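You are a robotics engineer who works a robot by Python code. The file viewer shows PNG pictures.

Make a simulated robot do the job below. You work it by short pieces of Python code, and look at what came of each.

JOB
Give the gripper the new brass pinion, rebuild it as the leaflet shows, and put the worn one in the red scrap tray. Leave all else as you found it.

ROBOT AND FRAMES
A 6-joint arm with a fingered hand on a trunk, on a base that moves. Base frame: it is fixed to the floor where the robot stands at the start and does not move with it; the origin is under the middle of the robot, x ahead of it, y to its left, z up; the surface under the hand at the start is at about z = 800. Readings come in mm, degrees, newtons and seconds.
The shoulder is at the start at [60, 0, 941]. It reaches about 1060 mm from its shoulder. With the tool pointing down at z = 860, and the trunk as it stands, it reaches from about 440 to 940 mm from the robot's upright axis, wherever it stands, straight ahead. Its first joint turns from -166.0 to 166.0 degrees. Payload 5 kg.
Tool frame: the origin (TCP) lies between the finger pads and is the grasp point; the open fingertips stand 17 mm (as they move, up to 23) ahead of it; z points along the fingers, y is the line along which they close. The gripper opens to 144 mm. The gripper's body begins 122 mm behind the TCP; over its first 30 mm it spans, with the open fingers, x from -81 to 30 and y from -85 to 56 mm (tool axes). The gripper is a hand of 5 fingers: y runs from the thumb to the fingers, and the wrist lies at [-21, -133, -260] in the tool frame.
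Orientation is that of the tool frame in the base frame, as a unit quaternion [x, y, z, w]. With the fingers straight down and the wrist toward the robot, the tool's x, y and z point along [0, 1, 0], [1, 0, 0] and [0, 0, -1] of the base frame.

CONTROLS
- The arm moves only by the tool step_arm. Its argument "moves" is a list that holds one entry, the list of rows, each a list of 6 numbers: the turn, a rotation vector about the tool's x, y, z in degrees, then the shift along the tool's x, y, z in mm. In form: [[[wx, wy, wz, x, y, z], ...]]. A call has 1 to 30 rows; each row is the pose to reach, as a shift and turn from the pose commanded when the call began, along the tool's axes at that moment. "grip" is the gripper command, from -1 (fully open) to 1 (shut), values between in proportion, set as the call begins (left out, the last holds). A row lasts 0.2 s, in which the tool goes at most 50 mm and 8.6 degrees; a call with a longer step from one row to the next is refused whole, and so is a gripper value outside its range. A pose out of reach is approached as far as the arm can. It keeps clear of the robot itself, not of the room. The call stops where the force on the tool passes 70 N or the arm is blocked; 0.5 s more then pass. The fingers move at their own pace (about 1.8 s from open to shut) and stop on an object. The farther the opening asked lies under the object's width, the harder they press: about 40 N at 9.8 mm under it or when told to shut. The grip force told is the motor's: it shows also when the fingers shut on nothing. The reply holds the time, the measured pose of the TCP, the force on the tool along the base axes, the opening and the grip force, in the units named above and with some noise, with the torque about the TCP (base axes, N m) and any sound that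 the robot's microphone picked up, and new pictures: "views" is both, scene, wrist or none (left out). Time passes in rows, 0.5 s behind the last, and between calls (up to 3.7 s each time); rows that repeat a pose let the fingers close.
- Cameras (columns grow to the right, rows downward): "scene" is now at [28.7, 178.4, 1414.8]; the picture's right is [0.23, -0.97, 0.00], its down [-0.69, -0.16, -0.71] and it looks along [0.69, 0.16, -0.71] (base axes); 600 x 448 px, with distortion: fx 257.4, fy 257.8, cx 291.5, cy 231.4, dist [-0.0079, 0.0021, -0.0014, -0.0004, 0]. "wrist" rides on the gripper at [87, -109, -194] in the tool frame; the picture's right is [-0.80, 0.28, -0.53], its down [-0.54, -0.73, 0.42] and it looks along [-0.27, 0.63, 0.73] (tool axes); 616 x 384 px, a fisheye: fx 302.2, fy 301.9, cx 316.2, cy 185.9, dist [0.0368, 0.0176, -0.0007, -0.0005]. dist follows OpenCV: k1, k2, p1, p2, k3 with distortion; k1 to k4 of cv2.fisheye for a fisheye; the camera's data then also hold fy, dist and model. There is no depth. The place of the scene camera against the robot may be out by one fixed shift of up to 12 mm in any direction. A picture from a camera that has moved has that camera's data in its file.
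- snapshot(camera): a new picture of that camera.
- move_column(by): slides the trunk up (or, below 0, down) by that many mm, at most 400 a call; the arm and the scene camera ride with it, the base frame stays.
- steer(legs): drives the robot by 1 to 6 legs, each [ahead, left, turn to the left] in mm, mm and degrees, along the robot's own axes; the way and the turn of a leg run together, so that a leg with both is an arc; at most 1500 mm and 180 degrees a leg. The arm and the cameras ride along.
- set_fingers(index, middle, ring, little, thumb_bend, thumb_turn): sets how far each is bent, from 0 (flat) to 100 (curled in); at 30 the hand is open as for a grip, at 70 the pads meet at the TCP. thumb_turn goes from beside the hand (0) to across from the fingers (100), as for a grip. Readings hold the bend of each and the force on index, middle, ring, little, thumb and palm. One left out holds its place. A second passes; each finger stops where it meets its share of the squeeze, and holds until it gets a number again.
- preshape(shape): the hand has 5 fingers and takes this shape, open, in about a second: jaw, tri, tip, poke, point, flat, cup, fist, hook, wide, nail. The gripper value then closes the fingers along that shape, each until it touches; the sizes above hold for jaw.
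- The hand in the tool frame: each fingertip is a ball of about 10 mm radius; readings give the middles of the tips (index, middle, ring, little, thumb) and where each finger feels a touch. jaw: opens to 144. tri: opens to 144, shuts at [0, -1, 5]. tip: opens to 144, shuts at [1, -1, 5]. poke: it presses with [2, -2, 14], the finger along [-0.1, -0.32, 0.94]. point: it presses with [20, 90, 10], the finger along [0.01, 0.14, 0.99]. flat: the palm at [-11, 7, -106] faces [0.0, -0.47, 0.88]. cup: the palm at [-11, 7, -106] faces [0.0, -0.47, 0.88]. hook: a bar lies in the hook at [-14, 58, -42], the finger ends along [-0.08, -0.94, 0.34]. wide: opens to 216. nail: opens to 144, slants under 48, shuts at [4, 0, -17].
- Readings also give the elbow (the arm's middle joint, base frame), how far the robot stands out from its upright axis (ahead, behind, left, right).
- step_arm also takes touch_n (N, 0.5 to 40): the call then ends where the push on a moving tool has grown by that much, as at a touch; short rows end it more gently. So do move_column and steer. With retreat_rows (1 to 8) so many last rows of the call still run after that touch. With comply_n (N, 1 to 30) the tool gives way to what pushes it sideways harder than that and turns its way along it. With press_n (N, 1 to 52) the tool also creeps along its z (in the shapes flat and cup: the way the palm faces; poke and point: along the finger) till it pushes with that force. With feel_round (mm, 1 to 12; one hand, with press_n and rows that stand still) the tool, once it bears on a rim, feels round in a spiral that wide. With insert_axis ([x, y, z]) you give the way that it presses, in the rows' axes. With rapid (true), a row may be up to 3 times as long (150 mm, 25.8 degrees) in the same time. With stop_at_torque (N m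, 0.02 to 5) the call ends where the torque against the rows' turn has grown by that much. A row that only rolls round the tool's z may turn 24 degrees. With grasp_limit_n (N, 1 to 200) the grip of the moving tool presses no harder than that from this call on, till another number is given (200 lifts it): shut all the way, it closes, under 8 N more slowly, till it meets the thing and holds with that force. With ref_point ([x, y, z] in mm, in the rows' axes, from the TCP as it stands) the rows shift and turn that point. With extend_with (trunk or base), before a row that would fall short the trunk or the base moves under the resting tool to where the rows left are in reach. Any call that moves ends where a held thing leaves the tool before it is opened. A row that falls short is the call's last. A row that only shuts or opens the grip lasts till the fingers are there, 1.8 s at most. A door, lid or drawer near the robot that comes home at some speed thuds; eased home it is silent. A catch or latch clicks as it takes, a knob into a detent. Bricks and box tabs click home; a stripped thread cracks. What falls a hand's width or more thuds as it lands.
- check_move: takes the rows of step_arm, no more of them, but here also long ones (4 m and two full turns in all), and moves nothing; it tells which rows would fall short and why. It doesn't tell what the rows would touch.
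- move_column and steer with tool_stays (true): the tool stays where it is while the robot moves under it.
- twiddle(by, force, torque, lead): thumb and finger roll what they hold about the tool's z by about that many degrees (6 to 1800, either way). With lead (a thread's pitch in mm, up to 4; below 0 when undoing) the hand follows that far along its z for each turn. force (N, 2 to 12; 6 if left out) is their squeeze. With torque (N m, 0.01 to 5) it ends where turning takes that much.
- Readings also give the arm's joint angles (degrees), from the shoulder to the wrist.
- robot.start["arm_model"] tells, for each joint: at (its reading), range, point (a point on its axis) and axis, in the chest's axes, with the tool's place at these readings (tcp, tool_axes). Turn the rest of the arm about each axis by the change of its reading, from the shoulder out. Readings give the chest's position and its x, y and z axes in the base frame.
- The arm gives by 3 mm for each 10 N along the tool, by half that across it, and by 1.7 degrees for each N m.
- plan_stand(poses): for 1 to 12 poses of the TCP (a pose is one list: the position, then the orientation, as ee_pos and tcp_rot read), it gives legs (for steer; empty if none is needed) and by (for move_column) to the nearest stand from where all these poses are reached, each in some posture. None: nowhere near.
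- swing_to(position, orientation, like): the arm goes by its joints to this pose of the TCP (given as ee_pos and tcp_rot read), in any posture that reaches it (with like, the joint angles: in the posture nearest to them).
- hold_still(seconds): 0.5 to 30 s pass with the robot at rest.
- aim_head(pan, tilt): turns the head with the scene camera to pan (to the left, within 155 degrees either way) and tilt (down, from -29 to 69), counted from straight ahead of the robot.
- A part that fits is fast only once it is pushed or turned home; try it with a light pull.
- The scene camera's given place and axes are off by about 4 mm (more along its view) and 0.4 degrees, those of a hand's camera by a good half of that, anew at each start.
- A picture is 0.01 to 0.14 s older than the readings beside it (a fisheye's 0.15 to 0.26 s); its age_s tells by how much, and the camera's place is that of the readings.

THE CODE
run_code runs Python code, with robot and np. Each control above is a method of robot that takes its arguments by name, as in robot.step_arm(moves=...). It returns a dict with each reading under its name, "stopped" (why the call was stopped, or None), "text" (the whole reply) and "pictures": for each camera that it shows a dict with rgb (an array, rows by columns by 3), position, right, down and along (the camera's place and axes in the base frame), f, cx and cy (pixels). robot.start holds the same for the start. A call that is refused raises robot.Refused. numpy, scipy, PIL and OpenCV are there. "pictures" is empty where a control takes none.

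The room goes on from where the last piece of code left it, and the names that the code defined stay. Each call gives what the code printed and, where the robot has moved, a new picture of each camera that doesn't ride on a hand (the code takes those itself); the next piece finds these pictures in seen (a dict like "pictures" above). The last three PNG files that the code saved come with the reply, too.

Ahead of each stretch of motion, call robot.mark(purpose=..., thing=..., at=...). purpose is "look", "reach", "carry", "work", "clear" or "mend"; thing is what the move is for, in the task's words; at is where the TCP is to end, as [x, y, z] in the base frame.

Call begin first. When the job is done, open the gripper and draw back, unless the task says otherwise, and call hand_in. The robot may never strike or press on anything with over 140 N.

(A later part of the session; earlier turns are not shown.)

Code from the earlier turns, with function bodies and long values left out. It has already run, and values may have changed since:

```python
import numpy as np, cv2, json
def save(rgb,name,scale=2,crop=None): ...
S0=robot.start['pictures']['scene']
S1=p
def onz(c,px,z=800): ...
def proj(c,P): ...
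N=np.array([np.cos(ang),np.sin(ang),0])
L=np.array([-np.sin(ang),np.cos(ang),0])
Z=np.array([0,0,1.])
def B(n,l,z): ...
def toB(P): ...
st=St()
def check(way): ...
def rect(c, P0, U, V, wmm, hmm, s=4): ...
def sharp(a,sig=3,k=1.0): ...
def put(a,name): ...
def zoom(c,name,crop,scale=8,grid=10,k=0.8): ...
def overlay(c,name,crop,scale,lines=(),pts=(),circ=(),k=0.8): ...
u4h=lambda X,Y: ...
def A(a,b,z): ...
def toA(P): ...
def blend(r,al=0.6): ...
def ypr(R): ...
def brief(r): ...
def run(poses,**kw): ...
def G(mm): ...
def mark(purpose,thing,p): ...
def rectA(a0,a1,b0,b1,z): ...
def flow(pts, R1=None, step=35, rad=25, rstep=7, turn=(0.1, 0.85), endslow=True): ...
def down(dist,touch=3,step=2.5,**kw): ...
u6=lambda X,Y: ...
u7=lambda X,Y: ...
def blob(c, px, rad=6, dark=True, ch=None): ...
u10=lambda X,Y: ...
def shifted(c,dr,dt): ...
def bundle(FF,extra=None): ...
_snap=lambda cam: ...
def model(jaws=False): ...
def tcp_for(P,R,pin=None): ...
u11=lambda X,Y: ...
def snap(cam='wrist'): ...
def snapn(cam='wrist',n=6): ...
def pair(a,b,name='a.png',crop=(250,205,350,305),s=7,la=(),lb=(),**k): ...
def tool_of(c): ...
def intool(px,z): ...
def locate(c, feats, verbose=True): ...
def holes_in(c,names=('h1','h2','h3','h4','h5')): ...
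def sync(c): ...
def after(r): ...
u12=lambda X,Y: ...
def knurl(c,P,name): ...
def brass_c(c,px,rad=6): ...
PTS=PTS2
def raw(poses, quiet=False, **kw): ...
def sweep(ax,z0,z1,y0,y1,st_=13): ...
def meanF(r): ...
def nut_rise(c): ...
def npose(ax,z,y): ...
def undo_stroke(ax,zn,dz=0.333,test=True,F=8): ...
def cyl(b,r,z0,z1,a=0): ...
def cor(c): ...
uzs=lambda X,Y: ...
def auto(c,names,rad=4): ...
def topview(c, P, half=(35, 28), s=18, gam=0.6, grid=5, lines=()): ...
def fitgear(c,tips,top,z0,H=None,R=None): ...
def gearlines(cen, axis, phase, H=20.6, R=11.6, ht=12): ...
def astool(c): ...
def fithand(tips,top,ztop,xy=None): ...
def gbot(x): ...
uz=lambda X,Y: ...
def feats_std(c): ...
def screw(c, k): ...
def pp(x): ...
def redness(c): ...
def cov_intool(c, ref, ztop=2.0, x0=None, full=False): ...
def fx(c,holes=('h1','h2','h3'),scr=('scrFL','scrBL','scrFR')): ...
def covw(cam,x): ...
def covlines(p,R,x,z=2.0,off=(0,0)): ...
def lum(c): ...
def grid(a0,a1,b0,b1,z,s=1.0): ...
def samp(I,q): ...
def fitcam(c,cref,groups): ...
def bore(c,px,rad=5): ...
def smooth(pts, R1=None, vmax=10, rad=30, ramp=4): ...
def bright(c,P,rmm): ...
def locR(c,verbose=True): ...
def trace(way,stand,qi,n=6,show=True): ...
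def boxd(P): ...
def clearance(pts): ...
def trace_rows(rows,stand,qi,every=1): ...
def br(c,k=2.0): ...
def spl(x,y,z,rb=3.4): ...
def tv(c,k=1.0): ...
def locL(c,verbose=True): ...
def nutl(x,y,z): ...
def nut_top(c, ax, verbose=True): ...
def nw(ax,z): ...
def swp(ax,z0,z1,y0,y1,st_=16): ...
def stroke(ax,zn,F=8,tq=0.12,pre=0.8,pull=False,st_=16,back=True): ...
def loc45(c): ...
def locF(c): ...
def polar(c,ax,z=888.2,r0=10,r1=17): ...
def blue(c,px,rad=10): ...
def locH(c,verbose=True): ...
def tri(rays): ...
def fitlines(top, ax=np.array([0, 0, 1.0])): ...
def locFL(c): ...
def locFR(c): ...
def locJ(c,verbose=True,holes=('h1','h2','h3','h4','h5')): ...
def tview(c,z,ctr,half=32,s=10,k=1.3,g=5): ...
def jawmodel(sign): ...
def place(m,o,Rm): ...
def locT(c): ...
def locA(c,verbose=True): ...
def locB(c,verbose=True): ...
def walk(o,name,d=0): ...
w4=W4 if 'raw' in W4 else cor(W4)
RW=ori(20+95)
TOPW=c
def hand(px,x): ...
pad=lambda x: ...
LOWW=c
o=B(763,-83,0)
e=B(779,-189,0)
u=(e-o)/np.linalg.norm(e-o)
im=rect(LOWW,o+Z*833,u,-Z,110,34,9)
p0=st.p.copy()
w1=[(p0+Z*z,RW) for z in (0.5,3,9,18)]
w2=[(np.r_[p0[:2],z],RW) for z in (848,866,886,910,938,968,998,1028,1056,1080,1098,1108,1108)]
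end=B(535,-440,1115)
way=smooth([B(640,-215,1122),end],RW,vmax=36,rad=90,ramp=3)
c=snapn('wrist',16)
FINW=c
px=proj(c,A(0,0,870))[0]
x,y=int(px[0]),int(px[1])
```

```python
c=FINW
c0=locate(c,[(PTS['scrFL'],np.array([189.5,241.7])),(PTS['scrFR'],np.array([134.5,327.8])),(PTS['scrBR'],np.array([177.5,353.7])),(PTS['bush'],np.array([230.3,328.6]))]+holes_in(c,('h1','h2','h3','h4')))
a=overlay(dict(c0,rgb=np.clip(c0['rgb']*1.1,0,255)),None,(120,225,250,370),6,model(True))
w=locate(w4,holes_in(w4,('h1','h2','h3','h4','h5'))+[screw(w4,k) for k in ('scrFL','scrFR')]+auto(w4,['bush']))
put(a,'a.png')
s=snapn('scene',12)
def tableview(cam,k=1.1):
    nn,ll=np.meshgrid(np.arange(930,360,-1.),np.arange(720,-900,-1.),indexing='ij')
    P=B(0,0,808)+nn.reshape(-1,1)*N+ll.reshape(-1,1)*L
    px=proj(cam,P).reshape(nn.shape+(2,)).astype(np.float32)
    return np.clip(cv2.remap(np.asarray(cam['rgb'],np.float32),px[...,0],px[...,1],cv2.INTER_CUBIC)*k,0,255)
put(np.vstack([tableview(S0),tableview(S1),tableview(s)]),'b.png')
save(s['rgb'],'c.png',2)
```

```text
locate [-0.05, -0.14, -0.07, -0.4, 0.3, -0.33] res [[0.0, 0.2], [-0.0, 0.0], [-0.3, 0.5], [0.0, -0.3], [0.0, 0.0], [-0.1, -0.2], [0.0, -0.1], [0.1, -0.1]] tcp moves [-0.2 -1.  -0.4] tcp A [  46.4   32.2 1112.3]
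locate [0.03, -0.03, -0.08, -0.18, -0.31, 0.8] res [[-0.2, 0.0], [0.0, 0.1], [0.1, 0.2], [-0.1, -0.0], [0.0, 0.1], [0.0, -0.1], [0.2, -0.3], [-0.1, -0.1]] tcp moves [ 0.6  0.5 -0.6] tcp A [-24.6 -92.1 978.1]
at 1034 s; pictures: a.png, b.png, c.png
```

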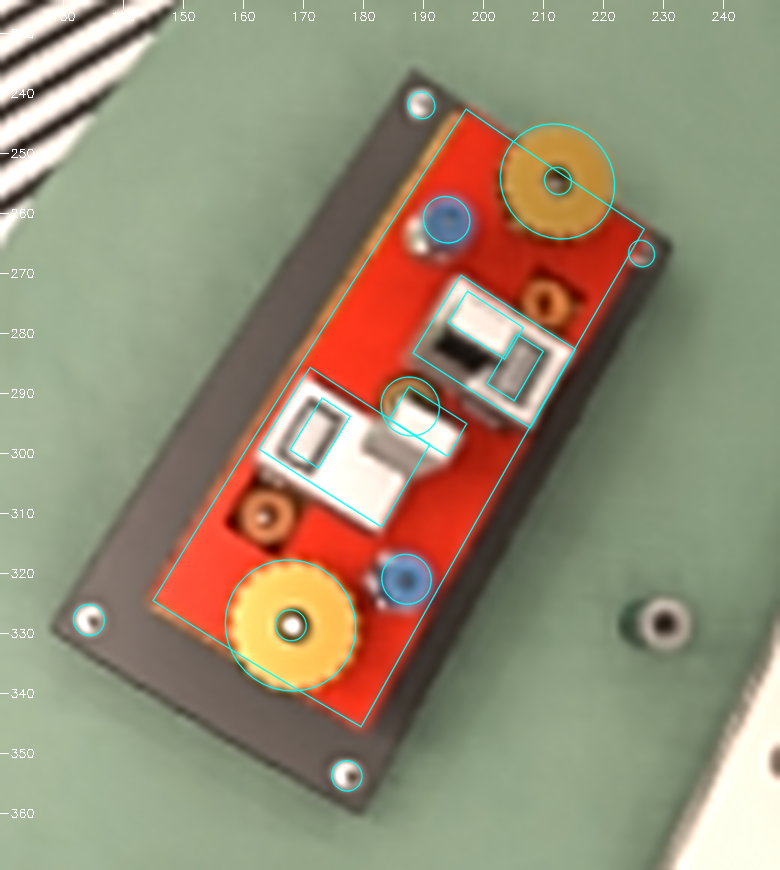

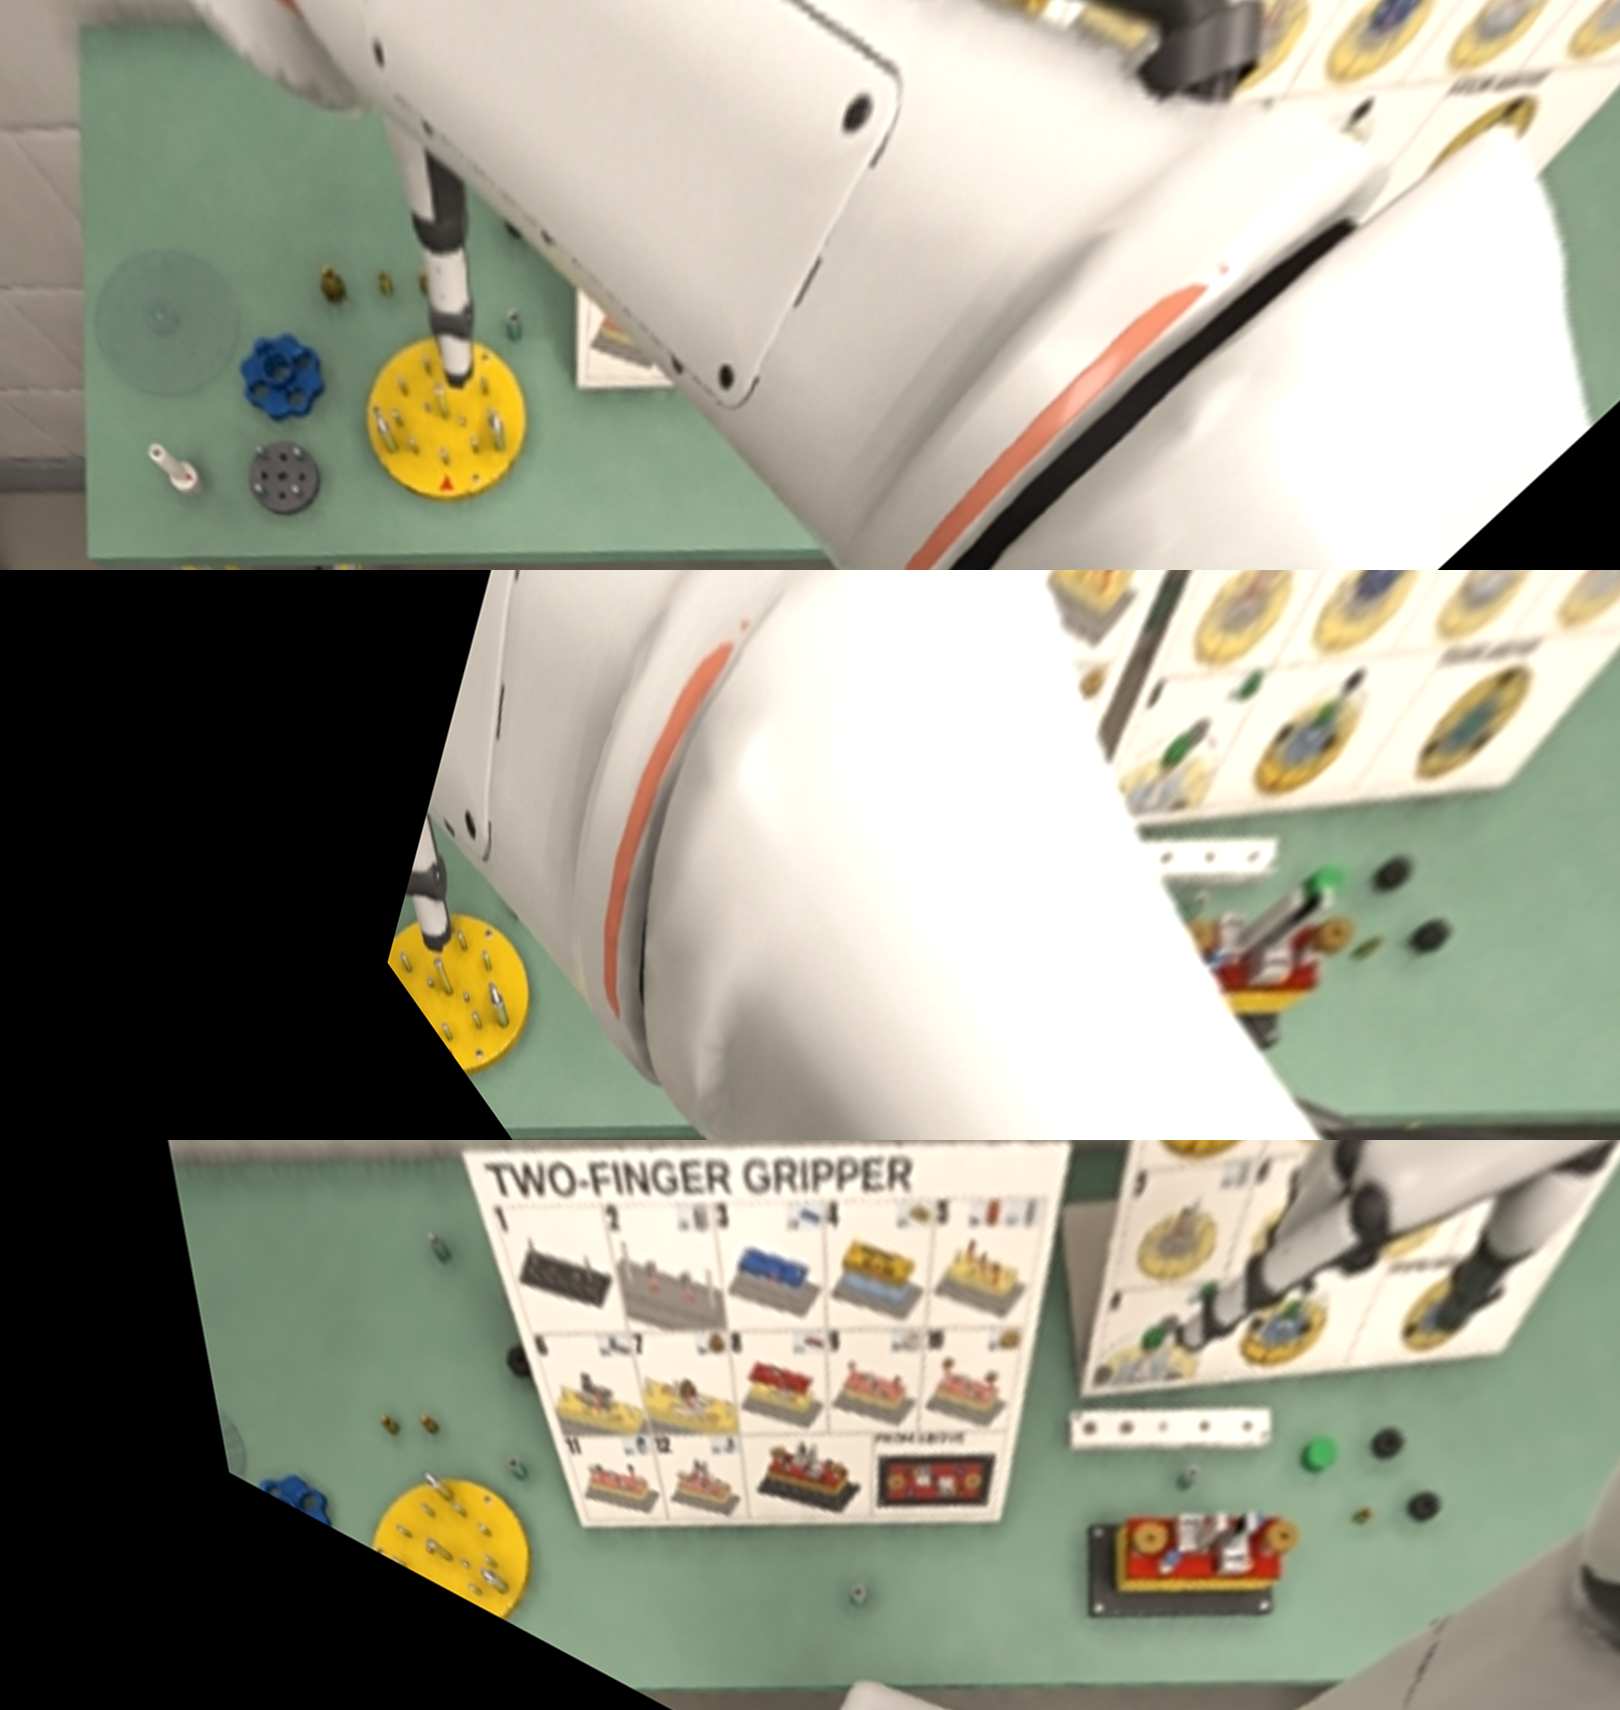

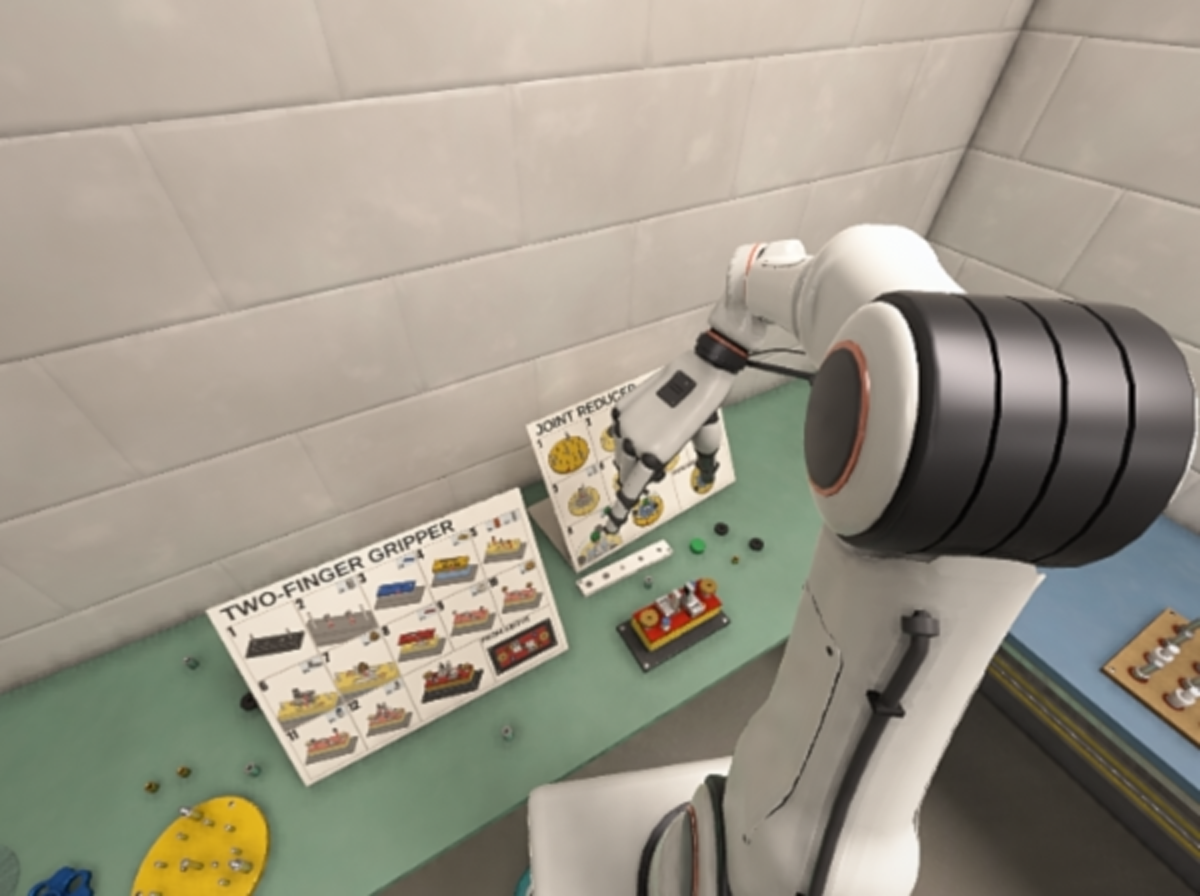

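Request:
hand_in()

```text
Handed in.
```

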